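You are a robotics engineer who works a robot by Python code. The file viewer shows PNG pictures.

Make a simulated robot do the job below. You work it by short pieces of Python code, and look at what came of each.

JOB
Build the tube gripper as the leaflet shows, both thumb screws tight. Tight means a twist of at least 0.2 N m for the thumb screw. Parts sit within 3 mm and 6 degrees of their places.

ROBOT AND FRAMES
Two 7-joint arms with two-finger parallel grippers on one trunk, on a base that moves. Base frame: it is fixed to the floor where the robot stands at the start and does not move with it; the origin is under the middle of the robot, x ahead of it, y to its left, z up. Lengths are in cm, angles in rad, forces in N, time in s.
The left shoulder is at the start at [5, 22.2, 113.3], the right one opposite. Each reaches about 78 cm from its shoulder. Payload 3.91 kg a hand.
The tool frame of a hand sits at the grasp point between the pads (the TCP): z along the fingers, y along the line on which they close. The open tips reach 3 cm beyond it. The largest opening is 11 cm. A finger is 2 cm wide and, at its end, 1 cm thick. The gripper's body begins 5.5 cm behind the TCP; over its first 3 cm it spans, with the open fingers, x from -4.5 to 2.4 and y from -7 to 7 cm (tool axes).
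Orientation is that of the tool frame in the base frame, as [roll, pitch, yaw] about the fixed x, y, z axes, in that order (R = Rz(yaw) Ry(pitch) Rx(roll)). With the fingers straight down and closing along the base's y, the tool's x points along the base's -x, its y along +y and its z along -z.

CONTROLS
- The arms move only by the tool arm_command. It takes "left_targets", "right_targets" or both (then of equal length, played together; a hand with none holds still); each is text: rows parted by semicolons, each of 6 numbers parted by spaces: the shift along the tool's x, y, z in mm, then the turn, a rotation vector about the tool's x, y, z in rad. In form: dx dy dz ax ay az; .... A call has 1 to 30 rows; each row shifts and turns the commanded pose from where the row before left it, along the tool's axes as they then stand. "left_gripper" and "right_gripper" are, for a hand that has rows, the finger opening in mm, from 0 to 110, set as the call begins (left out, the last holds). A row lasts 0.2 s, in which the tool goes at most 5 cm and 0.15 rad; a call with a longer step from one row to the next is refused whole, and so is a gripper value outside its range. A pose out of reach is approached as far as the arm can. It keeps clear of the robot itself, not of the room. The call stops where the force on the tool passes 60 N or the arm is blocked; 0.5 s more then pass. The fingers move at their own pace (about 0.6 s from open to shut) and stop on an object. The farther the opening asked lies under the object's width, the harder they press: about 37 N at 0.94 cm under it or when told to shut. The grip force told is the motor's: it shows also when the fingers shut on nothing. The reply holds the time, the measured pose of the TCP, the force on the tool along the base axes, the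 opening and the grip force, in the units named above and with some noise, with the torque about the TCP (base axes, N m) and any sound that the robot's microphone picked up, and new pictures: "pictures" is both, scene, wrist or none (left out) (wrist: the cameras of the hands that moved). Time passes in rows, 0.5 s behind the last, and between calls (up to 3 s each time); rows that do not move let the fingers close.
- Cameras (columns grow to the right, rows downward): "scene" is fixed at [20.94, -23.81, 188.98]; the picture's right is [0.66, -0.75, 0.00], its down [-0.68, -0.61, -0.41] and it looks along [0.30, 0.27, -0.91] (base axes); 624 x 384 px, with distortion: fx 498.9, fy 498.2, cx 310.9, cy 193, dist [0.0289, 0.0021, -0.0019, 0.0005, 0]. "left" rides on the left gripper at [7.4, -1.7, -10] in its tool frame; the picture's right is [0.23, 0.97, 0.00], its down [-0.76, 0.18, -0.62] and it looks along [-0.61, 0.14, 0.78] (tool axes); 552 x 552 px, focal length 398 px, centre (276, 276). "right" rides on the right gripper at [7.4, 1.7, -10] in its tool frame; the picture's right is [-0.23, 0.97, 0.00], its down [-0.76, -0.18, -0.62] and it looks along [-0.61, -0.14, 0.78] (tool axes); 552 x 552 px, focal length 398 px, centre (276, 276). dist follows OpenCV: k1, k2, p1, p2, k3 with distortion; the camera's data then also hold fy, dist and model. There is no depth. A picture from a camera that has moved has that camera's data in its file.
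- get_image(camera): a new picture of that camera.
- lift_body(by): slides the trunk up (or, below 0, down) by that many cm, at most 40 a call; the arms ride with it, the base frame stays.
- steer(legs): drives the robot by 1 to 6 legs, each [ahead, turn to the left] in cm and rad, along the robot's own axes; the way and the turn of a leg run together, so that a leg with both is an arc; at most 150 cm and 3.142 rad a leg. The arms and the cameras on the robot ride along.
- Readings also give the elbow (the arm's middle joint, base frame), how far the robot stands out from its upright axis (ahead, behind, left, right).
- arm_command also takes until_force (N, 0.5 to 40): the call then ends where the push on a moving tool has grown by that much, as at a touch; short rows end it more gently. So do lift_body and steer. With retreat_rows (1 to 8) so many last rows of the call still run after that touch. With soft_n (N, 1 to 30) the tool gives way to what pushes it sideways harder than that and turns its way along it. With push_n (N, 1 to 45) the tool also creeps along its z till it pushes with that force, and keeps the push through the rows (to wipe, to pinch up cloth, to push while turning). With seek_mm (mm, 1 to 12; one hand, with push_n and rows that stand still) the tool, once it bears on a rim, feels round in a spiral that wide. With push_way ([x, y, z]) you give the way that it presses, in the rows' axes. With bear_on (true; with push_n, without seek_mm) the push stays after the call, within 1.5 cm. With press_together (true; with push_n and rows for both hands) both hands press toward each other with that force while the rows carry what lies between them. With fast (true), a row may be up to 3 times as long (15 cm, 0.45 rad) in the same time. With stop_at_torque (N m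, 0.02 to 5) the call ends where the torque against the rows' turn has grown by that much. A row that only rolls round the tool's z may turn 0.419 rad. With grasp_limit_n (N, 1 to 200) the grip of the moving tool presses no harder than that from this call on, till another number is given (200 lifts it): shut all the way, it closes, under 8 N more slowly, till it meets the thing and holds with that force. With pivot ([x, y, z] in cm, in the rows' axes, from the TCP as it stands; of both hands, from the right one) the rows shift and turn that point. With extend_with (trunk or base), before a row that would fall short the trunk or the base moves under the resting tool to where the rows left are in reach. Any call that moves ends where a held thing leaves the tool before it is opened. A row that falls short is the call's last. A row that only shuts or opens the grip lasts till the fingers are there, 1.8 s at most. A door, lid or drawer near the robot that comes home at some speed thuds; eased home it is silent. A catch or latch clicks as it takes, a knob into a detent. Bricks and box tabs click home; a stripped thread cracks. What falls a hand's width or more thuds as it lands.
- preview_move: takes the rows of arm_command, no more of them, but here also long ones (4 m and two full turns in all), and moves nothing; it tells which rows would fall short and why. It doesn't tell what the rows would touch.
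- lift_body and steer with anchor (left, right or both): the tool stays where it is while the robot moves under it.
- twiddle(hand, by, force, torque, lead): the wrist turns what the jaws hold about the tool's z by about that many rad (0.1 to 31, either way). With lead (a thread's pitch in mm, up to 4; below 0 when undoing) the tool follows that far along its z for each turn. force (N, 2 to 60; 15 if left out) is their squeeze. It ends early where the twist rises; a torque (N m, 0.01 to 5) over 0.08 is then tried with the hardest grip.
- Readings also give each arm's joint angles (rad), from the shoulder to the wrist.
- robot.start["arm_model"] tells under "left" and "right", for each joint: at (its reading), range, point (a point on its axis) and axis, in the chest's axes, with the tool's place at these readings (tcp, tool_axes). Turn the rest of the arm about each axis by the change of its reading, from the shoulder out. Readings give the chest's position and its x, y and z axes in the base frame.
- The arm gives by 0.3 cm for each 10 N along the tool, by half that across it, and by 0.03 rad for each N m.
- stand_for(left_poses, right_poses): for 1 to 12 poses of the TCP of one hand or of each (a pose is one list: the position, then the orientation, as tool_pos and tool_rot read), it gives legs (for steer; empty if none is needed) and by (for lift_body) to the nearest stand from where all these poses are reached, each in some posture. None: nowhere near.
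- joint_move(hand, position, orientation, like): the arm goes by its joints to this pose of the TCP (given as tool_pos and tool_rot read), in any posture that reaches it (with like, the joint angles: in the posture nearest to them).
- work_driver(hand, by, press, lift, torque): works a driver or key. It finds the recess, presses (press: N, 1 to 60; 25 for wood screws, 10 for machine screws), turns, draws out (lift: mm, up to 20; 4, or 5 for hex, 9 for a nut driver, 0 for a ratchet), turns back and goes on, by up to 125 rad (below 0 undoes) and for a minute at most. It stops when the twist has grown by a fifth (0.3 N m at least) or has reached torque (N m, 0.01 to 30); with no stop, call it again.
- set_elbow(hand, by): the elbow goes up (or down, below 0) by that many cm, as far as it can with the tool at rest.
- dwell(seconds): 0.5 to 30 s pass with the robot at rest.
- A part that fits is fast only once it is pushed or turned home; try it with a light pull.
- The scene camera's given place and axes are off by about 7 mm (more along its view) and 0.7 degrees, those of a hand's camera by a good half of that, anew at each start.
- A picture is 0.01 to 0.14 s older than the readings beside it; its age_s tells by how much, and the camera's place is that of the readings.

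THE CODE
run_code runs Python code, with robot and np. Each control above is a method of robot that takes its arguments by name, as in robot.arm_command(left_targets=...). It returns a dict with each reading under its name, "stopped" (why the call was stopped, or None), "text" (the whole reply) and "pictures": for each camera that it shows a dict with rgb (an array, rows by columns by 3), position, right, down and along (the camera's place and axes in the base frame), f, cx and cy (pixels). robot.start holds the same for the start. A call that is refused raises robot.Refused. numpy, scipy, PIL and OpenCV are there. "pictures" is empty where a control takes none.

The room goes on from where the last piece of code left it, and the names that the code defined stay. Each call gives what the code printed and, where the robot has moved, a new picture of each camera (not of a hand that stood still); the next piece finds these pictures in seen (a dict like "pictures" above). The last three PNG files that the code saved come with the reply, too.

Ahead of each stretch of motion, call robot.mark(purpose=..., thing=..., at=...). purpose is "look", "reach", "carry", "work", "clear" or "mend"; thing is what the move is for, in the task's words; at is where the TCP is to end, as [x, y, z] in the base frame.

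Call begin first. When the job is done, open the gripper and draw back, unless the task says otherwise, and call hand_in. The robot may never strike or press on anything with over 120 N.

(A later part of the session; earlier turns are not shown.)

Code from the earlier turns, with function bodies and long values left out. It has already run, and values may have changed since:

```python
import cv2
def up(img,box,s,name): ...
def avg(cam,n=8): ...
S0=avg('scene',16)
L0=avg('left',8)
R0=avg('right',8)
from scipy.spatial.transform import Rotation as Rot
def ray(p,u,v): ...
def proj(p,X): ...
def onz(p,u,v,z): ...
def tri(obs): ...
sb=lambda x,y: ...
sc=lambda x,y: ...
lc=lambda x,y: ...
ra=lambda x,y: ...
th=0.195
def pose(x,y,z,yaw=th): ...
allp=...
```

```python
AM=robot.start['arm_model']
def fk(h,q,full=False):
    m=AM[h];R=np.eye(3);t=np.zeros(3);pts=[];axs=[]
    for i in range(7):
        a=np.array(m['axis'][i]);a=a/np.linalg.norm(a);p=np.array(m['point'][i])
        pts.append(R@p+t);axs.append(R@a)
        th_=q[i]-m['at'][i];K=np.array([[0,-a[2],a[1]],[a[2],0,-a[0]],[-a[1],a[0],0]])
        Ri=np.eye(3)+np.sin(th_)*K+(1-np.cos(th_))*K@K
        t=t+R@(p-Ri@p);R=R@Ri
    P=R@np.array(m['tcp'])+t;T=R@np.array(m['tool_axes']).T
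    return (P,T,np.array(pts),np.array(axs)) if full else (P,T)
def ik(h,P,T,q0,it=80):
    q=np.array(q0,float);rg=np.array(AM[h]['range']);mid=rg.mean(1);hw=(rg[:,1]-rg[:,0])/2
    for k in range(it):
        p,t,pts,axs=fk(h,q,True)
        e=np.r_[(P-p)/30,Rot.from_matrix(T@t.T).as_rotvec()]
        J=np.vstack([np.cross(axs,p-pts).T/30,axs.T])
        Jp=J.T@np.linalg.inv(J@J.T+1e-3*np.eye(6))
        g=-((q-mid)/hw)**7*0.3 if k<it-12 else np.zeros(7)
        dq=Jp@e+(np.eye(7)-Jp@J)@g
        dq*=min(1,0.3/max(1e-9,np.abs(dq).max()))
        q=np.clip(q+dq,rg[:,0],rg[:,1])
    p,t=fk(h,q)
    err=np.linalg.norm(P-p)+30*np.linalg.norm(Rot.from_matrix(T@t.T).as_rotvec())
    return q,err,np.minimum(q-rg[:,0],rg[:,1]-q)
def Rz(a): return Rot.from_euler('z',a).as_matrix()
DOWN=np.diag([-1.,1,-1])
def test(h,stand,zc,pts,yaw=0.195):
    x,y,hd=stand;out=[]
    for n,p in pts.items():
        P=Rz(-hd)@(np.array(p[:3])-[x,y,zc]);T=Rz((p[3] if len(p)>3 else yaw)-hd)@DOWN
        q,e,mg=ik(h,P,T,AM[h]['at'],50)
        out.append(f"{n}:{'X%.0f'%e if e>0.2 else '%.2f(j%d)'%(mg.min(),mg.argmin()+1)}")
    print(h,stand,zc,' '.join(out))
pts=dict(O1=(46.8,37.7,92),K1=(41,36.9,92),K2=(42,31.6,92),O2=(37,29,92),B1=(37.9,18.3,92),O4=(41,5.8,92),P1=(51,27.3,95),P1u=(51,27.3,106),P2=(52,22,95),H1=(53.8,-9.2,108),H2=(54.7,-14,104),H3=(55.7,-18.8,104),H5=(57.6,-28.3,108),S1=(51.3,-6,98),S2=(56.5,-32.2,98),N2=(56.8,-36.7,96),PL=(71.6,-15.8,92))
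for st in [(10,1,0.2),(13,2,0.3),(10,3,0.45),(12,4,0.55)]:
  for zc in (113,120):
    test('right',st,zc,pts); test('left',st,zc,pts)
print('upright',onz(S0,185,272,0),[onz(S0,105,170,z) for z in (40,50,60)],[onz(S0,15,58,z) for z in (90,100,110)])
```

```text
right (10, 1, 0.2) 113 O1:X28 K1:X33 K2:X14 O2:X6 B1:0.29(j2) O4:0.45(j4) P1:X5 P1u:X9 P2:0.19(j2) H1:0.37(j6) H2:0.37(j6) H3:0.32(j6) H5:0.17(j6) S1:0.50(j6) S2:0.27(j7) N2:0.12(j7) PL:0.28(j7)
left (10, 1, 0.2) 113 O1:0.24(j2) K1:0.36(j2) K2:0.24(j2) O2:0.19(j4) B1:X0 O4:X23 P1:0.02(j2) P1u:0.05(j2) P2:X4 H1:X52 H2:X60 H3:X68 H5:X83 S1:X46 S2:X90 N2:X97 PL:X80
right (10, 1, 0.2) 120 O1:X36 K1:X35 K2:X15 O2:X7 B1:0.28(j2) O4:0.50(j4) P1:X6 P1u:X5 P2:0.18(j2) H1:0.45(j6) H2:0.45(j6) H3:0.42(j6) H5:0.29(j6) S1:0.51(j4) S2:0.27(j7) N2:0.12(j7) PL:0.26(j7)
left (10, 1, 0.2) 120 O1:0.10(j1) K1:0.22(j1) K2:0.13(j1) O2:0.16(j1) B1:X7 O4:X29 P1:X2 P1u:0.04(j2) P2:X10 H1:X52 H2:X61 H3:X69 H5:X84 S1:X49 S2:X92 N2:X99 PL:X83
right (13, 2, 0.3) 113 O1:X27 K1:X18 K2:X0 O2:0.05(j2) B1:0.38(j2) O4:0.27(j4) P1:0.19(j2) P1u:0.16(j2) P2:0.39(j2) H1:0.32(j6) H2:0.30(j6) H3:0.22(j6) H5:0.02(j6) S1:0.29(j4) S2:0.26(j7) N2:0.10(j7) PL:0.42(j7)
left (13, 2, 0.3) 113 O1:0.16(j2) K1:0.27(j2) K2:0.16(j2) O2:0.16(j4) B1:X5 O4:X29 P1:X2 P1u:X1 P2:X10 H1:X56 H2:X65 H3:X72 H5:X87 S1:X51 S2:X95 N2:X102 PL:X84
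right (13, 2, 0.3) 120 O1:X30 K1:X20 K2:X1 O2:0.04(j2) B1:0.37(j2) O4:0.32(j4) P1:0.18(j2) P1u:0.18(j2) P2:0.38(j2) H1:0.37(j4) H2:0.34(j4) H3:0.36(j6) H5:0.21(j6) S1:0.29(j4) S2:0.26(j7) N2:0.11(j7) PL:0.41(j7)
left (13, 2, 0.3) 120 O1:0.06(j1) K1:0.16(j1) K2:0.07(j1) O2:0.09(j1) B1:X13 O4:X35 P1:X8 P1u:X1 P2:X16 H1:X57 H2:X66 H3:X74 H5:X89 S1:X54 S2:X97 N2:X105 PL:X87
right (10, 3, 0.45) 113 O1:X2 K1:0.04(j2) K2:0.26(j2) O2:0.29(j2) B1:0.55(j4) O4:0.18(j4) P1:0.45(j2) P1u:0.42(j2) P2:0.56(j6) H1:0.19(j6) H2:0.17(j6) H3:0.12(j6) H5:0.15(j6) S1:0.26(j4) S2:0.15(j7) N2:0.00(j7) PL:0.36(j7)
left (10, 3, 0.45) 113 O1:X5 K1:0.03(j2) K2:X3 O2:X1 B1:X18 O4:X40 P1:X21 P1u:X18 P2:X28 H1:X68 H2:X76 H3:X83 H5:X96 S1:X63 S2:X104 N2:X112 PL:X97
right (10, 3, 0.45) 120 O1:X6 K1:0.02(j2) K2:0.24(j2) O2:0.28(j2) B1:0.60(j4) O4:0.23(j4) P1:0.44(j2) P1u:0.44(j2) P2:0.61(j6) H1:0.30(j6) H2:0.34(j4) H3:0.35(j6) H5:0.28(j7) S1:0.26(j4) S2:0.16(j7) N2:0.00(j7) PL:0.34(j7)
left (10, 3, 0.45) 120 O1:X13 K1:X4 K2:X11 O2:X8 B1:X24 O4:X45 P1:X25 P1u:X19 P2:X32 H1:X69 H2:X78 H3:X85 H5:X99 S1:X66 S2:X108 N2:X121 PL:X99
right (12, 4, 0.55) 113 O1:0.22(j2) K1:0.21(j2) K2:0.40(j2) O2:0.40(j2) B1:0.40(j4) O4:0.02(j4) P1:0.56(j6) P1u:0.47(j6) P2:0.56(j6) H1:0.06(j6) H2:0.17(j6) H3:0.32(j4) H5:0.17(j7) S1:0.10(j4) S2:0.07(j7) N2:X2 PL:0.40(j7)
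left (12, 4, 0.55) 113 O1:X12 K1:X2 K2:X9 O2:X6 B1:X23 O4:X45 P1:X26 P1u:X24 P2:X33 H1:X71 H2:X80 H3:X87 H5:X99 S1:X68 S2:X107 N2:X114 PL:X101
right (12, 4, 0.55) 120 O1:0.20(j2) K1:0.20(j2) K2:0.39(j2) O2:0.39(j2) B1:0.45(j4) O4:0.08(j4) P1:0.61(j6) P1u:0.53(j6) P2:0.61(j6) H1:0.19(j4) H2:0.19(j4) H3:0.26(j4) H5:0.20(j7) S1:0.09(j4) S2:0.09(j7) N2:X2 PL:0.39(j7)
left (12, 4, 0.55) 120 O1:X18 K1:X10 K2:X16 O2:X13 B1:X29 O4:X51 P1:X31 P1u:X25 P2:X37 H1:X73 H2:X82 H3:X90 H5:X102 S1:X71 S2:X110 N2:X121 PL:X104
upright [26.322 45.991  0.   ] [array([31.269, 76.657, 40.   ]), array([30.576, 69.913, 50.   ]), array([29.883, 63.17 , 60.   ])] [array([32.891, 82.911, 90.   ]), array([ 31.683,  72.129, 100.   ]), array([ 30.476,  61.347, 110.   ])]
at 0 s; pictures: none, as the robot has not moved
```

```python
for st in [(8,-10,-0.9),(10,-8,-0.8),(10,-12,-0.75),(7,-7,-1.0),(12,-14,-0.6),(4,-8,-1.1),(8,-16,-0.7)]:
  for zc in (113,122):
    test('left',st,zc,pts)
```

```text
left (8, -10, -0.9) 113 O1:X4 K1:X9 K2:X8 O2:X17 B1:X11 O4:X16 P1:X12 P1u:X6 P2:X8 H1:0.32(j4) H2:0.36(j4) H3:0.46(j2) H5:0.22(j2) S1:0.07(j4) S2:0.12(j2) N2:0.00(j2) PL:0.35(j1)
left (8, -10, -0.9) 122 O1:0.06(j2) K1:X0 K2:0.04(j2) O2:0.00(j2) B1:0.06(j4) O4:X12 P1:0.10(j2) P1u:X14 P2:0.13(j2) H1:0.20(j4) H2:0.29(j4) H3:0.43(j4) H5:0.22(j2) S1:0.08(j4) S2:0.06(j1) N2:X7 PL:0.10(j1)
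left (10, -8, -0.8) 113 O1:X4 K1:X7 K2:X9 O2:X13 B1:X8 O4:X27 P1:X7 P1u:X2 P2:X1 H1:0.35(j4) H2:0.41(j4) H3:0.30(j2) H5:0.05(j2) S1:0.09(j4) S2:X3 N2:X13 PL:0.19(j1)
left (10, -8, -0.8) 122 O1:0.12(j2) K1:0.06(j2) K2:0.12(j2) O2:0.13(j2) B1:X6 O4:X17 P1:0.14(j2) P1u:X7 P2:0.19(j2) H1:0.23(j4) H2:0.35(j4) H3:0.26(j2) H5:0.04(j2) S1:0.10(j4) S2:X9 N2:X20 PL:X1
left (10, -12, -0.75) 113 O1:X2 K1:X5 K2:X7 O2:X11 B1:X7 O4:X21 P1:X3 P1u:X1 P2:0.02(j2) H1:0.32(j4) H2:0.37(j4) H3:0.34(j2) H5:0.09(j2) S1:0.07(j4) S2:X1 N2:X9 PL:0.22(j1)
left (10, -12, -0.75) 122 O1:0.14(j2) K1:0.07(j2) K2:0.12(j2) O2:0.09(j2) B1:0.02(j4) O4:X14 P1:0.16(j2) P1u:X4 P2:0.20(j2) H1:0.21(j4) H2:0.30(j4) H3:0.31(j2) H5:0.09(j2) S1:0.08(j4) S2:X5 N2:X16 PL:0.01(j1)
left (7, -7, -1.0) 113 O1:X5 K1:X61 K2:X12 O2:X51 B1:X10 O4:X15 P1:X14 P1u:X12 P2:X14 H1:0.33(j4) H2:0.38(j4) H3:0.50(j2) H5:0.27(j2) S1:0.08(j4) S2:0.17(j2) N2:0.05(j2) PL:0.42(j1)
left (7, -7, -1.0) 122 O1:0.01(j2) K1:X2 K2:X0 O2:X2 B1:0.03(j4) O4:X13 P1:0.07(j2) P1u:X20 P2:0.11(j2) H1:0.22(j4) H2:0.32(j4) H3:0.45(j4) H5:0.28(j2) S1:0.09(j4) S2:0.09(j1) N2:X4 PL:0.14(j1)
left (12, -14, -0.6) 113 O1:0.04(j2) K1:X3 K2:X5 O2:X9 B1:X6 O4:X23 P1:0.10(j2) P1u:0.09(j2) P2:0.17(j2) H1:0.34(j4) H2:0.35(j2) H3:0.22(j2) H5:X2 S1:0.08(j4) S2:X9 N2:X19 PL:0.11(j1)
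left (12, -14, -0.6) 122 O1:0.23(j2) K1:0.15(j2) K2:0.19(j2) O2:0.17(j2) B1:0.01(j4) O4:X14 P1:0.26(j2) P1u:0.09(j2) P2:0.31(j2) H1:0.22(j4) H2:0.31(j2) H3:0.18(j2) H5:X2 S1:0.09(j4) S2:X15 N2:X25 PL:X4
left (4, -8, -1.1) 113 O1:X10 K1:X54 K2:X58 O2:X71 B1:X16 O4:X6 P1:X12 P1u:X15 P2:X13 H1:0.38(j4) H2:0.41(j4) H3:0.53(j4) H5:0.40(j2) S1:0.14(j4) S2:0.34(j2) N2:0.21(j2) PL:0.66(j1)
left (4, -8, -1.1) 122 O1:X1 K1:X3 K2:X2 O2:X4 B1:0.06(j2) O4:X5 P1:0.03(j2) P1u:X25 P2:0.07(j2) H1:0.27(j4) H2:0.34(j4) H3:0.47(j4) H5:0.44(j2) S1:0.15(j4) S2:0.21(j1) N2:0.04(j1) PL:0.26(j1)
left (8, -16, -0.7) 113 O1:0.07(j2) K1:X2 K2:X3 O2:X7 B1:X11 O4:X12 P1:0.08(j2) P1u:0.07(j2) P2:0.13(j2) H1:0.38(j4) H2:0.41(j4) H3:0.38(j2) H5:0.13(j2) S1:0.14(j4) S2:0.02(j2) N2:X6 PL:0.19(j1)
left (8, -16, -0.7) 122 O1:0.20(j2) K1:0.12(j2) K2:0.16(j2) O2:0.11(j2) B1:0.16(j4) O4:X5 P1:0.24(j2) P1u:0.07(j2) P2:0.28(j2) H1:0.27(j4) H2:0.34(j4) H3:0.36(j2) H5:0.12(j2) S1:0.15(j4) S2:X2 N2:X13 PL:X1
at 0 s; pictures: none, as the robot has not moved
```

```python
def fkv(h,Q):
    m=AM[h];N=len(Q);R=np.tile(np.eye(3),(N,1,1));t=np.zeros((N,3));pts=[];axs=[]
    for i in range(6):
        a=np.array(m['axis'][i]);a=a/np.linalg.norm(a);p=np.array(m['point'][i])
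        pts.append(R@p+t);axs.append(R@a)
        if i<4:
            Ri=Rot.from_rotvec(np.outer(Q[:,i]-m['at'][i],a)).as_matrix()
            t=t+np.einsum('nij,nj->ni',R,p-Ri@p);R=R@Ri
    return pts,axs
rg=np.array(AM['left']['range']);rng=np.random.default_rng(0)
G=np.full((70,80,40),-1.0)  # x -40..100, y -60..100, z -50..30 (TCP), 2 cm
for it in range(12):
    Q=rng.uniform(rg[:4,0],rg[:4,1],(400000,4))
    P,A=fkv('left',Q);W=P[5];j6=np.arccos(np.clip(A[4][:,2],-1,1))
    mg=np.minimum(np.minimum(Q-rg[:4,0],rg[:4,1]-Q).min(1),2.007-j6)
    mg=np.minimum(mg,(Q[:,3]-0.3))
    el=P[3]; mg[(el[:,1]<16)&(el[:,0]<22)]=-1; mg[el[:,2]<W[:,2]-22]=-1
    T=W-[0,0,19];I=np.floor((T-[-40,-60,-50])/2+.5).astype(int);ok=((I>=0)&(I<G.shape)).all(1)
    np.maximum.at(G,tuple(I[ok].T),mg[ok])
for z in (-30,-20,-10,0):
    print('z',z,'cols y=-20..76 step4')
    for x in range(64,-4,-4):
        print('%3d'%x,' '.join(('%2d'%(10*g) if g>=0 else ' .') for g in [G[(x+40)//2,(y+60)//2,(z+50)//2] for y in range(-20,80,4)]))
```

```text
z -30 cols y=-20..76 step4
 64  .  .  .  .  .  .  .  .  .  .  .  .  .  .  .  .  .  .  .  .  .  .  .  .  .
 60  .  .  .  .  .  .  1  3  4  5  5  5  4  4  3  1  .  .  .  .  .  .  .  .  .
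 56  .  .  .  .  2  3  4  6  6  6  6  6  6  7  6  5  4  3  .  .  .  .  .  .  .
 52  .  .  .  2  3  4  5  6  7  6  5  7  7  6  7  6  6  6  4  2  .  .  .  .  .
 48  .  .  1  3  4  5  6  7  6  6  6  7  6  7  6  6  7  7  7  5  2  .  .  .  .
 44  .  0  2  3  4  5  6  6  5  7  6  6  7  6  7  6  7  6  7  7  5  2  .  .  .
 40  .  1  2  3  5  6  6  3  6  6  6  6  5  6  7  7  7  7  7  7  7  5  2  .  .
 36  .  1  2  4  5  6  5  5  5  4  4  4  4  5  5  6  7  7  7  7  7  7  5  0  .
 32  0  1  2  3  5  5  5  4  3  3  3  3  3  3  4  5  6  7  8  9  8  8  6  3  .
 28  0  1  2  4  5  4  3  3  2  2  1  1  1  2  3  3  5  6  7  8  8  9  8  5  0
 24  0  1  2  3  4  3  2  1  1  0  0  0  0  1  2  2  4  5  6  7  7  8  8  7  3
 20  .  1  2  3  4  3  1  1  0  .  .  .  .  0  0  1  3  4  5  6  6  7  7  7  4
 16  .  0  1  2  3  2  1  0  .  .  .  .  .  .  0  1  2  3  4  6  6  6  6  7  5
 12  .  0  1  2  2  1  0  .  .  .  .  .  .  .  .  0  1  3  4  5  6  6  6  7  5
  8  .  .  0  1  2  1  0  .  .  .  .  .  .  .  .  0  1  2  4  5  6  6  6  6  6
  4  .  .  .  0  1  1  0  .  .  .  .  .  .  .  .  0  1  2  4  5  6  6  7  6  6
  0  .  .  .  .  1  1  0  .  .  .  .  .  .  .  .  0  1  2  4  5  7  7  7  7  6
z -20 cols y=-20..76 step4
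 64  .  .  .  .  .  .  .  .  .  0  1  1  0  .  .  .  .  .  .  .  .  .  .  .  .
 60  .  .  .  .  .  0  3  4  5  4  5  5  5  5  4  3  1  .  .  .  .  .  .  .  .
 56  .  .  .  0  2  3  5  5  6  3  6  5  5  5  5  5  4  4  1  .  .  .  .  .  .
 52  .  .  0  2  3  4  6  6  5  5  4  6  6  6  5  5  5  5  5  3  .  .  .  .  .
 48  .  0  1  3  4  5  6  6  6  6  5  6  5  5  5  5  5  5  5  5  4  .  .  .  .
 44  .  0  2  3  4  5  6  5  6  6  6  5  5  5  5  5  5  5  5  5  5  4  .  .  .
 40  .  1  2  4  5  6  4  5  5  5  5  5  5  5  5  5  5  6  5  6  6  5  3  .  .
 36  0  1  3  4  5  6  6  4  4  4  3  3  4  4  4  5  6  7  7  6  7  6  5  2  .
 32  0  1  3  4  5  5  4  3  2  2  2  2  2  2  3  4  5  6  7  7  7  7  7  4  .
 28  0  1  2  4  5  4  3  2  1  1  0  0  1  1  2  3  4  5  6  6  6  7  7  6  2
 24  .  1  2  3  4  3  1  1  0  .  .  .  .  0  1  2  3  4  5  6  7  7  7  7  4
 20  .  0  1  3  3  2  1  .  .  .  .  .  .  .  .  0  2  3  4  6  7  7  7  7  5
 16  .  0  1  2  2  1  0  .  .  .  .  .  .  .  .  0  1  2  4  5  7  7  8  7  6
 12  .  .  0  1  2  0  .  .  .  .  .  .  .  .  .  .  0  2  3  5  7  8  8  7  6
  8  .  .  .  0  1  0  .  .  .  .  .  .  .  .  .  .  0  1  3  4  6  7  8  7  7
  4  .  .  .  .  .  0  .  .  .  .  .  .  .  .  .  .  0  1  3  4  6  5  7  7  6
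  0  .  .  .  .  .  .  .  .  .  .  .  .  .  .  .  .  0  2  3  5  6  7  7  7  6
z -10 cols y=-20..76 step4
 64  .  .  .  .  .  .  .  .  .  .  .  .  .  .  .  .  .  .  .  .  .  .  .  .  .
 60  .  .  .  .  .  .  2  3  3  4  4  3  3  4  3  2  .  .  .  .  .  .  .  .  .
 56  .  .  .  .  2  3  4  4  5  4  3  3  5  4  4  4  4  3  .  .  .  .  .  .  .
 52  .  .  0  1  3  4  4  5  5  5  5  4  4  4  4  4  4  4  4  2  .  .  .  .  .
 48  .  .  1  3  4  5  5  5  5  5  5  4  4  4  4  3  4  4  5  5  3  .  .  .  .
 44  .  0  2  3  4  5  5  5  5  4  5  4  4  4  4  4  5  5  5  5  5  3  .  .  .
 40  .  1  2  3  5  6  6  4  5  5  5  5  4  4  5  5  5  5  5  6  5  5  2  .  .
 36  0  1  3  4  5  6  6  5  4  4  3  4  4  4  5  5  5  5  5  5  6  6  5  1  .
 32  0  1  2  4  5  5  4  4  3  3  2  2  3  3  4  4  5  5  5  5  6  6  5  4  .
 28  0  1  2  3  5  4  3  2  2  1  1  1  1  2  2  3  4  4  5  5  7  7  6  5  1
 24  0  1  2  3  4  3  2  1  0  0  0  0  0  0  1  2  3  4  4  5  6  7  6  6  3
 20  .  1  2  3  3  2  1  0  .  .  .  .  .  .  0  1  2  3  4  5  7  6  6  6  4
 16  .  0  1  2  3  2  0  .  .  .  .  .  .  .  .  0  1  3  4  5  7  7  6  6  5
 12  .  .  1  2  2  1  0  .  .  .  .  .  .  .  .  0  1  2  4  5  7  5  6  5  5
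  8  .  .  0  1  2  1  .  .  .  .  .  .  .  .  .  .  1  2  3  5  7  5  6  6  5
  4  .  .  .  0  1  1  .  .  .  .  .  .  .  .  .  .  1  2  3  5  6  6  6  5  5
  0  .  .  .  .  0  1  0  .  .  .  .  .  .  .  .  .  1  2  4  5  6  5  5  5  5
z 0 cols y=-20..76 step4
 64  .  .  .  .  .  .  .  .  .  .  .  .  .  .  .  .  .  .  .  .  .  .  .  .  .
 60  .  .  .  .  .  .  .  .  1  1  2  2  1  1  .  .  .  .  .  .  .  .  .  .  .
 56  .  .  .  .  .  1  3  3  3  3  3  3  3  3  3  3  2  .  .  .  .  .  .  .  .
 52  .  .  .  0  2  3  3  4  4  2  2  3  3  3  2  3  3  3  2  .  .  .  .  .  .
 48  .  .  0  2  3  4  4  4  3  4  4  3  3  3  2  3  3  4  3  2  .  .  .  .  .
 44  .  .  1  3  3  4  4  5  3  3  4  3  3  3  2  3  3  3  4  4  3  .  .  .  .
 40  .  0  2  3  4  5  5  4  5  3  3  3  3  3  3  3  4  3  4  4  4  2  .  .  .
 36  .  1  2  3  4  5  4  4  4  4  4  3  3  4  3  3  3  3  4  5  5  4  2  .  .
 32  0  1  2  4  5  5  5  4  4  4  3  3  3  3  3  3  3  3  4  5  5  4  4  0  .
 28  0  1  3  4  5  5  4  4  3  3  3  2  3  3  3  3  3  3  3  5  4  5  4  2  .
 24  0  1  3  4  5  5  4  3  3  2  2  2  2  2  3  3  3  3  4  5  5  5  4  3  .
 20  .  1  2  4  5  4  3  2  1  1  1  1  1  1  2  2  2  2  4  5  5  4  4  3  2
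 16  .  1  2  4  4  3  2  1  1  0  0  0  0  1  1  1  2  3  4  5  5  4  4  4  3
 12  .  0  2  3  4  3  2  1  0  0  .  .  0  0  1  2  2  3  4  5  5  4  4  3  3
  8  .  0  0  3  4  3  2  1  0  .  .  .  .  0  1  1  2  4  4  4  3  4  3  3  3
  4  .  .  0  2  3  3  2  0  0  .  .  .  .  0  0  1  3  4  5  5  5  4  3  3  3
  0  .  .  .  0  2  2  2  1  0  .  .  .  .  0  1  2  2  4  5  5  2  4  3  3  3
at 0 s; pictures: none, as the robot has not moved
```

```python
from scipy.ndimage import maximum_filter, map_coordinates, median_filter
Gs=median_filter(G,3)
PP=np.array([(46.8,37.7,92),(46.8,37.7,104),(41,36.9,92),(42,31.6,92),(37,29,92),(37.9,18.3,92),(41,5.8,92),(45.3,4.8,92),(51,27.3,95),(51,27.3,107),(55,6.6,95),(53.8,-9.2,108),(57.6,-28.3,108),(57.6,-28.3,98),(51.3,-6,98),(56.5,-32.2,98),(56.8,-36.7,96),(49.7,-1.8,96),(71.6,-15.8,92),(71.6,-15.8,105)])
for h,sg in (('left',1),('right',-1)):
  res=[]
  for x in range(-10,22,2):
    for y in range(-40,30,2):
      u=x*np.cos(.195)+y*np.sin(.195)
      if u>15: continue
      for hd in np.arange(-1.4,1.4,0.05):
        for zc in (110,116,122):
            L=(PP-[x,y,zc])@Rz(-hd).T*[1,sg,1]
            m=map_coordinates(Gs,((L-[-40,-60,-50])/2).T,order=1,cval=-1)
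            if m.min()>0.05: res.append((round(m.min(),2),x,y,round(hd,2),zc,round(u,1),int(m.argmin())))
  res.sort(reverse=True)
  print(h,len(res)); 
  for r in res[:8]: print(r)
  print('near'); 
  for r in [r for r in res if np.hypot(r[1],r[2])<16][:8]: print(r)
```

```text
left 4283
(np.float64(0.41), 6, -30, np.float64(-0.25), 122, np.float64(0.1), 6)
(np.float64(0.4), 12, -32, np.float64(0.05), 122, np.float64(5.6), 16)
(np.float64(0.4), 10, -32, np.float64(-0.1), 122, np.float64(3.6), 0)
(np.float64(0.4), -4, -20, np.float64(-0.85), 122, np.float64(-7.8), 6)
(np.float64(0.4), -6, -16, np.float64(-1.05), 122, np.float64(-9.0), 1)
(np.float64(0.39), 8, -30, np.float64(-0.15), 122, np.float64(2.0), 6)
(np.float64(0.39), 4, -28, np.float64(-0.35), 122, np.float64(-1.5), 6)
(np.float64(0.39), -6, -12, np.float64(-1.25), 122, np.float64(-8.2), 6)
near
(np.float64(0.39), -6, -12, np.float64(-1.25), 122, np.float64(-8.2), 6)
(np.float64(0.39), -6, -14, np.float64(-1.15), 122, np.float64(-8.6), 6)
(np.float64(0.38), -6, -8, np.float64(-1.4), 122, np.float64(-7.4), 6)
(np.float64(0.38), -6, -10, np.float64(-1.35), 122, np.float64(-7.8), 9)
(np.float64(0.38), -6, -14, np.float64(-1.1), 122, np.float64(-8.6), 6)
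(np.float64(0.37), -6, -10, np.float64(-1.3), 122, np.float64(-7.8), 6)
(np.float64(0.37), -6, -12, np.float64(-1.2), 122, np.float64(-8.2), 6)
(np.float64(0.37), -6, -14, np.float64(-1.05), 122, np.float64(-8.6), 6)
right 3067
(np.float64(0.4), -6, -2, np.float64(1.05), 122, np.float64(-6.3), 6)
(np.float64(0.39), -4, 2, np.float64(0.85), 122, np.float64(-3.5), 6)
(np.float64(0.39), -6, -6, np.float64(1.2), 122, np.float64(-7.0), 6)
(np.float64(0.39), -6, -8, np.float64(1.3), 122, np.float64(-7.4), 6)
(np.float64(0.39), -6, -10, np.float64(1.35), 122, np.float64(-7.8), 0)
(np.float64(0.38), -6, 0, np.float64(1.0), 122, np.float64(-5.9), 18)
(np.float64(0.38), -6, -4, np.float64(1.15), 122, np.float64(-6.7), 6)
(np.float64(0.37), -2, 6, np.float64(0.7), 122, np.float64(-0.8), 6)
near
(np.float64(0.4), -6, -2, np.float64(1.05), 122, np.float64(-6.3), 6)
(np.float64(0.39), -4, 2, np.float64(0.85), 122, np.float64(-3.5), 6)
(np.float64(0.39), -6, -6, np.float64(1.2), 122, np.float64(-7.0), 6)
(np.float64(0.39), -6, -8, np.float64(1.3), 122, np.float64(-7.4), 6)
(np.float64(0.39), -6, -10, np.float64(1.35), 122, np.float64(-7.8), 0)
(np.float64(0.38), -6, 0, np.float64(1.0), 122, np.float64(-5.9), 18)
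(np.float64(0.38), -6, -4, np.float64(1.15), 122, np.float64(-6.7), 6)
(np.float64(0.37), -2, 6, np.float64(0.7), 122, np.float64(-0.8), 6)
at 0 s; pictures: none, as the robot has not moved
```

```python
def R_of(rpy): return Rot.from_euler('xyz',rpy).as_matrix()
def rows_between(P0,T0,poses):
    rows=[]
    for P,T in poses:
        d=T0.T@(np.array(P)-P0)*10;a=Rot.from_matrix(T0.T@T).as_rotvec()
        rows.append(' '.join('%.3f'%v for v in d)+' '+' '.join('%.5f'%v for v in a));P0=np.array(P,float);T0=T
    return '; '.join(rows)
P0=np.array(robot.start['left_tool_pos']);T0=R_of(robot.start['left_tool_rot'])
seqA=[(55,6.6,108),(55,6.6,94),(55,6.6,108),(57.6,-28.3,108),(57.6,-28.3,98),(57.6,-28.3,108),(71.6,-15.8,108),(71.6,-15.8,91),(71.6,-15.8,108),(56.8,-36.7,108),(56.8,-36.7,95),(56.8,-36.7,108),(41,5.8,106),(41,5.8,91),(41,5.8,106),(46.8,37.7,106),(46.8,37.7,91),(37,29,91),(37.9,18.3,91)]
for st in [(-6,-12,-1.25),(-6,-14,-1.1),(-4,-20,-0.85),(-4,-11,-1.3)]:
  for zc in (121,):
    x,y,hd=st
    ps=[(Rz(-hd)@(np.array(p)-[x,y,zc])+[0,0,113.2],Rz(0.195-hd)@DOWN) for p in seqA]
    r=robot.preview_move(left_targets=rows_between(P0,T0,ps)); print(st,zc,r['text'])
    q=AM['left']['at'];o=[]
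    for P,T in ps:
        q,e,mg=ik('left',P-[0,0,113.2],T,q,60);o.append('X' if e>.2 else '%.2f(j%d)'%(mg.min(),mg.argmin()+1))
    print(' '.join(o))
```

```text
(-6, -12, -1.25) 121 left hand would fall short: row 13, 14, 15, 16, 17, 18, 19 (row 13: joint 2, 6 at its end (1 is at the shoulder); short by 8.7 cm and 0.0 rad; another posture of the arm reaches the last pose; with extend_with the robot looks for a place from which the rows are in reach)
0.06(j2) 0.21(j2) 0.06(j2) 0.23(j6) 0.56(j6) 0.23(j6) 0.22(j6) 0.67(j4) 0.22(j6) 0.29(j6) 0.61(j6) 0.30(j6) X 0.19(j2) X X 0.02(j2) X X
(-6, -14, -1.1) 121 left hand would fall short: row 13, 14, 15, 16, 17, 18, 19 (row 13: joint 2, 6 at its end (1 is at the shoulder); short by 3.0 cm and 0.0 rad; another posture of the arm reaches the last pose; with extend_with the robot looks for a place from which the rows are in reach)
0.22(j2) 0.36(j2) 0.22(j2) 0.25(j6) 0.53(j6) 0.29(j6) 0.30(j6) 0.57(j4) 0.29(j6) 0.35(j6) 0.59(j6) 0.35(j6) X 0.25(j2) X 0.09(j2) 0.13(j2) X 0.08(j2)
(-4, -20, -0.85) 121 every row is in reach
0.42(j2) 0.57(j2) 0.42(j2) 0.33(j6) 0.53(j6) 0.36(j6) 0.33(j6) 0.57(j4) 0.32(j6) 0.39(j6) 0.58(j6) 0.39(j6) 0.07(j2) 0.33(j2) 0.07(j2) 0.36(j2) 0.38(j2) 0.12(j2) 0.21(j2)
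(-4, -11, -1.3) 121 left hand would fall short: row 2, 3, 13, 14, 15, 16, 17, 18, 19 (row 2: joint 2, 6 at its end (1 is at the shoulder); short by 9.4 cm and 0.0 rad; another posture of the arm reaches the last pose; with extend_with the robot looks for a place from which the rows are in reach)
X 0.16(j2) X 0.32(j6) 0.66(j6) 0.53(j6) 0.50(j6) 0.84(j6) 0.49(j6) 0.58(j2) 0.32(j1) 0.58(j2) X 0.18(j2) X X X X X
at 0 s; pictures: scene
```

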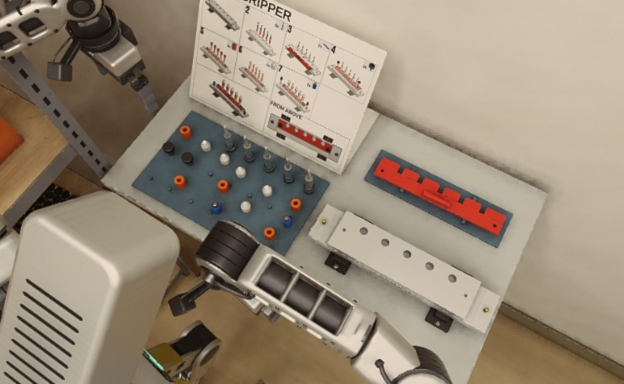

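```python
for st in [(-3,-22,-0.75),(-1,-24,-0.65),(-4,-23,-0.75),(2,-27,-0.5)]:
  for zc in (121,):
    x,y,hd=st
    ps=[(Rz(-hd)@(np.array(p)-[x,y,zc])+[0,0,113.2],Rz(0.195-hd)@DOWN) for p in seqA]
    r=robot.preview_move(left_targets=rows_between(P0,T0,ps)); print(st,zc,r['text'])
    q=AM['left']['at'];o=[]
    for P,T in ps:
        q,e,mg=ik('left',P-[0,0,113.2],T,q,60);o.append('X' if e>.2 else '%.2f(j%d)'%(mg.min(),mg.argmin()+1))
    print(' '.join(o))
robot.mark(purpose='reach',thing='first pin (raise the trunk to working height)',at=[38.9,34,128.5])
r=robot.lift_body(by=8); print(r['text'])
L1=avg('left',8);R1=avg('right',4)
up(L1['rgb'][::-1,::-1].copy(),(190,170,552,400),4,'a.png')
```

```text
(-3, -22, -0.75) 121 every row is in reach
0.49(j2) 0.66(j2) 0.50(j2) 0.36(j6) 0.54(j6) 0.38(j6) 0.34(j6) 0.55(j4) 0.33(j6) 0.41(j6) 0.58(j6) 0.40(j6) 0.16(j2) 0.36(j4) 0.16(j2) 0.46(j6) 0.48(j2) 0.17(j2) 0.26(j2)
(-1, -24, -0.65) 121 every row is in reach
0.54(j2) 0.71(j2) 0.55(j2) 0.38(j6) 0.54(j6) 0.40(j6) 0.35(j6) 0.63(j6) 0.34(j6) 0.42(j6) 0.58(j6) 0.42(j6) 0.23(j2) 0.34(j4) 0.22(j2) 0.47(j6) 0.55(j2) 0.21(j2) 0.29(j2)
(-4, -23, -0.75) 121 every row is in reach
0.51(j2) 0.68(j2) 0.52(j2) 0.35(j6) 0.54(j6) 0.37(j6) 0.33(j6) 0.38(j4) 0.33(j6) 0.40(j6) 0.58(j6) 0.40(j6) 0.18(j2) 0.40(j2) 0.17(j2) 0.42(j6) 0.22(j4) 0.16(j2) 0.26(j2)
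(2, -27, -0.5) 121 every row is in reach
0.60(j6) 0.80(j2) 0.60(j6) 0.11(j2) 0.05(j1) 0.11(j2) 0.03(j1) X 0.03(j1) X X X 0.00(j6) 0.27(j6) 0.00(j6) 0.08(j6) 0.45(j6) 0.23(j6) 0.22(j6)
time_s: 1.4
left_tool_pos: [38.81, 33.97, 126.54]
left_tool_rot: [-3.138, -0.002, -3.14]
left_contact_force: [-0.3, -0.5, 0.7]
left_wrist_torque: [-0.02, -0.02, 0.0]
left_grip_width: 11.01
left_gripper_force: 0.0
left_joint angles: [-0.246, 2.354, 0.545, 1.539, 2.335, -1.74, 0.358]
left_elbow: [12.1, 42.46, 139.2]
right_tool_pos: [27.75, -3.79, 118.26]
right_tool_rot: [3.141, 0.0, 3.141]
right_contact_force: [0.1, -0.1, 1.0]
right_wrist_torque: [0.03, 0.03, -0.04]
right_grip_width: 11.0
right_gripper_force: 0.0
right_joint angles: [1.922, 0.37, -1.232, 2.018, -1.058, 1.822, -1.372]
right_elbow: [31.42, -31.42, 129.24]
the left forearm leant on something, up to 64 N
trunk travel left (down, up): [-43.0, 5.3]
robot x, y, heading: [0.12, 0.35, -0.001]
stands out: [43.3, 29.3, 49.8, 37.4]
chest position: [-0.01, -0.1, 118.67]
chest axes: [[1.0, 0.0, 0.0], [0.0, 1.0, -0.0001], [0.0, 0.0001, 1.0]]
hardest press of base, trunk or arm so far: 31 N
stops so far: 1
stopped: the arm was blocked (left forearm on something outside, left, 1.45 m up); the commanded pose is now the measured one
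at 1 s; hardest press of base, trunk or arm so far: 31 N; pictures: scene, right, left, a.png
```

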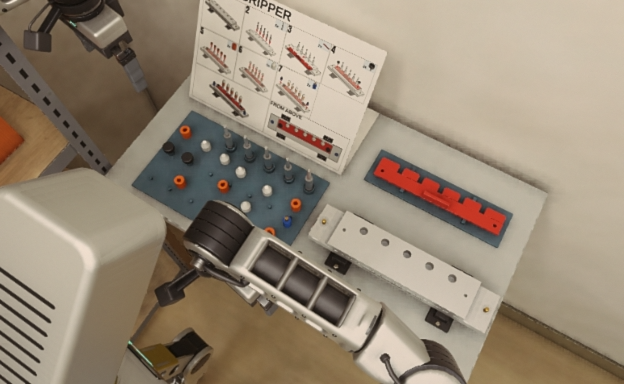

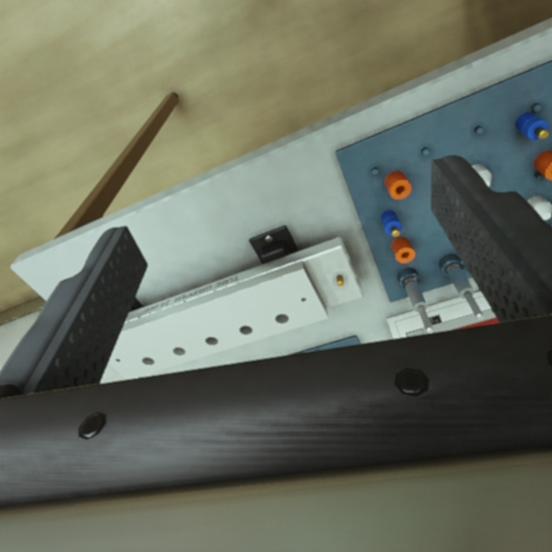

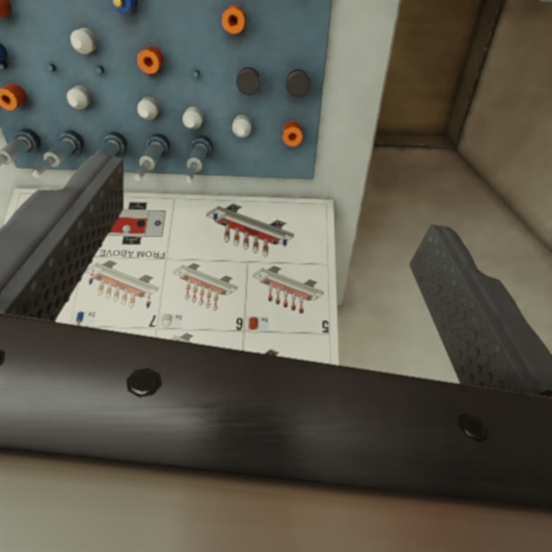

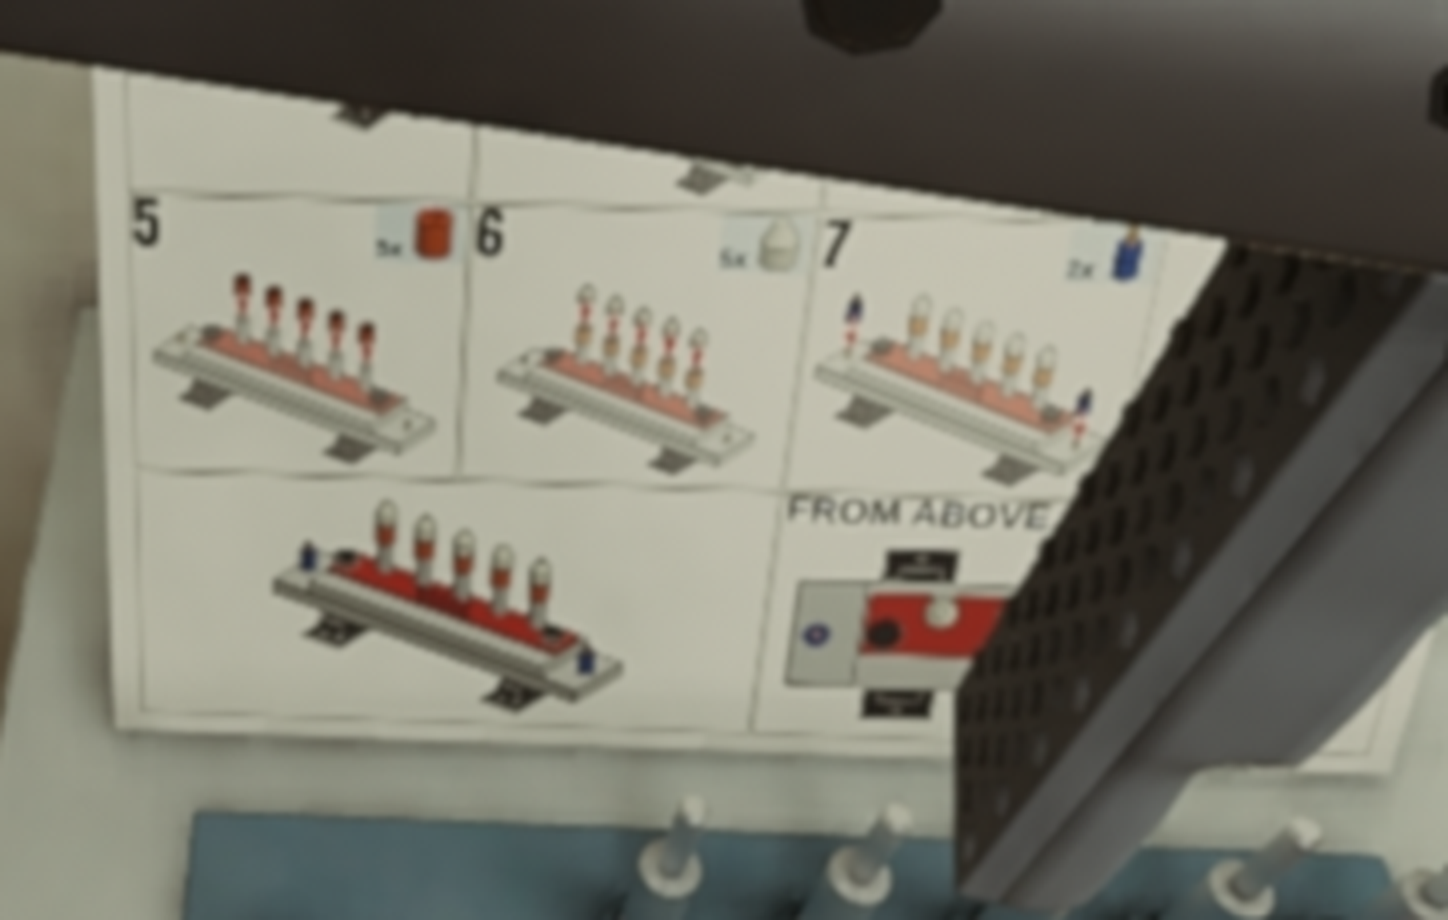

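```python
def brief(r,h='left'):
    keys=['time_s',h+'_tool_pos',h+'_tool_rot',h+'_contact_force',h+'_wrist_torque',h+'_grip_width',h+'_gripper_force',h+'_joint angles','chest position']
    print(' | '.join(f"{k.replace(h+'_','')}:{r.get(k)}" for k in keys))
    known=('time_s','left_','right_','trunk travel','robot x','stands out','chest ')
    ex=[l for l in r['text'].split('\n') if not l.startswith(known) and not l.startswith(('hardest press','stops so far'))]
    if ex: print('   >>',' / '.join(ex))
robot.mark(purpose='mend',thing='free the left forearm',at=[38.8,34,124.5])
r=robot.lift_body(by=-2); brief(r)
robot.mark(purpose='reach',thing='stand for the tube gripper',at=[50.8,-9.5,124.5])
r=robot.steer(legs=[[0,-0.9]]); print(r['text'])
```

```text
time_s:2.3 | tool_pos:[38.89, 34.02, 124.68] | tool_rot:[-3.138, -0.002, -3.14] | contact_force:[0.7, -0.3, 0.3] | wrist_torque:[-0.02, 0.01, 0.01] | grip_width:11.01 | gripper_force:0.0 | joint angles:[-0.248, 2.349, 0.546, 1.546, 2.33, -1.737, 0.363] | chest position:[-0.0, 0.07, 116.95]
time_s: 5.1
left_tool_pos: [50.7, -9.09, 124.68]
left_tool_rot: [-3.139, -0.002, 2.246]
left_contact_force: [0.0, -0.3, 0.3]
left_wrist_torque: [0.01, -0.02, 0.0]
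left_grip_width: 11.01
left_gripper_force: 0.1
left_joint angles: [-0.248, 2.349, 0.548, 1.546, 2.332, -1.737, 0.363]
left_elbow: [40.91, 17.42, 137.55]
right_tool_pos: [14.29, -24.04, 116.28]
right_tool_rot: [3.141, 0.0, 2.244]
right_contact_force: [0.7, 0.2, -0.4]
right_wrist_torque: [0.01, 0.02, -0.02]
right_grip_width: 11.0
right_gripper_force: 0.1
right_joint angles: [1.92, 0.375, -1.239, 2.025, -1.061, 1.815, -1.372]
right_elbow: [-4.69, -43.92, 127.41]
trunk travel left (down, up): [-41.2, 7.1]
robot x, y, heading: [0.09, 0.05, -0.894]
stands out: [43.3, 29.3, 49.9, 37.5]
chest position: [0.03, 0.09, 116.95]
chest axes: [[0.6238, -0.7815, 0.0001], [0.7815, 0.6238, -0.0002], [0.0001, 0.0002, 1.0]]
hardest press of base, trunk or arm so far: 31 N
stops so far: 1
at 5 s; hardest press of base, trunk or arm so far: 31 N; pictures: scene, right, left
```

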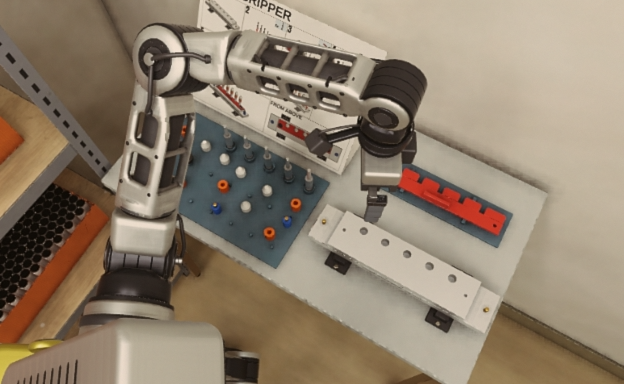

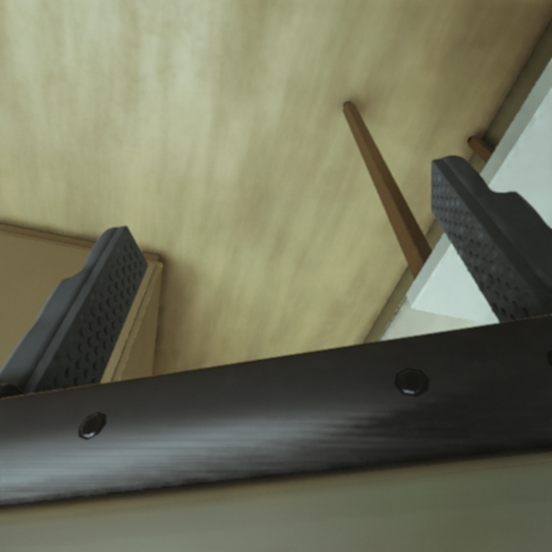

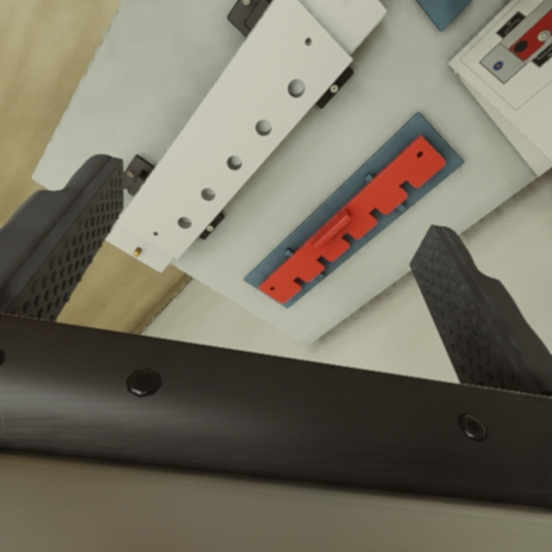

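```python
S2=avg('scene',8);L2=avg('left',8);R2=avg('right',6)
for q in [(163,258),(0,224),(155,374),(348,103)]: print(q,onz(R2,*q,0))
for z in (20,40,60,80): print(z,onz(R2,150,262,z),onz(R2,110,380,z),onz(R2,0,232,z))
up(R2['rgb'],(0,180,260,420),4,'a.png')
up(L2['rgb'],(90,0,480,320),3,'b.png')
up(S2['rgb'],(0,0,260,384),3,'c.png')
```

```text
(163, 258) [  10.403 -118.42     0.   ]
(0, 224) [ -47.687 -128.838   -0.   ]
(155, 374) [  26.044 -190.591    0.   ]
(348, 103) [ 45.32 -38.34   0.  ]
20 [   7.055 -105.799   20.   ] [   7.248 -175.35    20.   ] [ -38.264 -114.28    20.   ]
40 [  7.813 -89.095  40.   ] [   7.969 -145.548   40.   ] [-28.971 -95.979  40.   ]
60 [  8.571 -72.391  60.   ] [   8.691 -115.745   60.   ] [-19.679 -77.677  60.   ]
80 [  9.329 -55.686  80.   ] [  9.413 -85.943  80.   ] [-10.386 -59.376  80.   ]
at 5 s; hardest press of base, trunk or arm so far: 31 N; pictures: a.png, b.png, c.png
```

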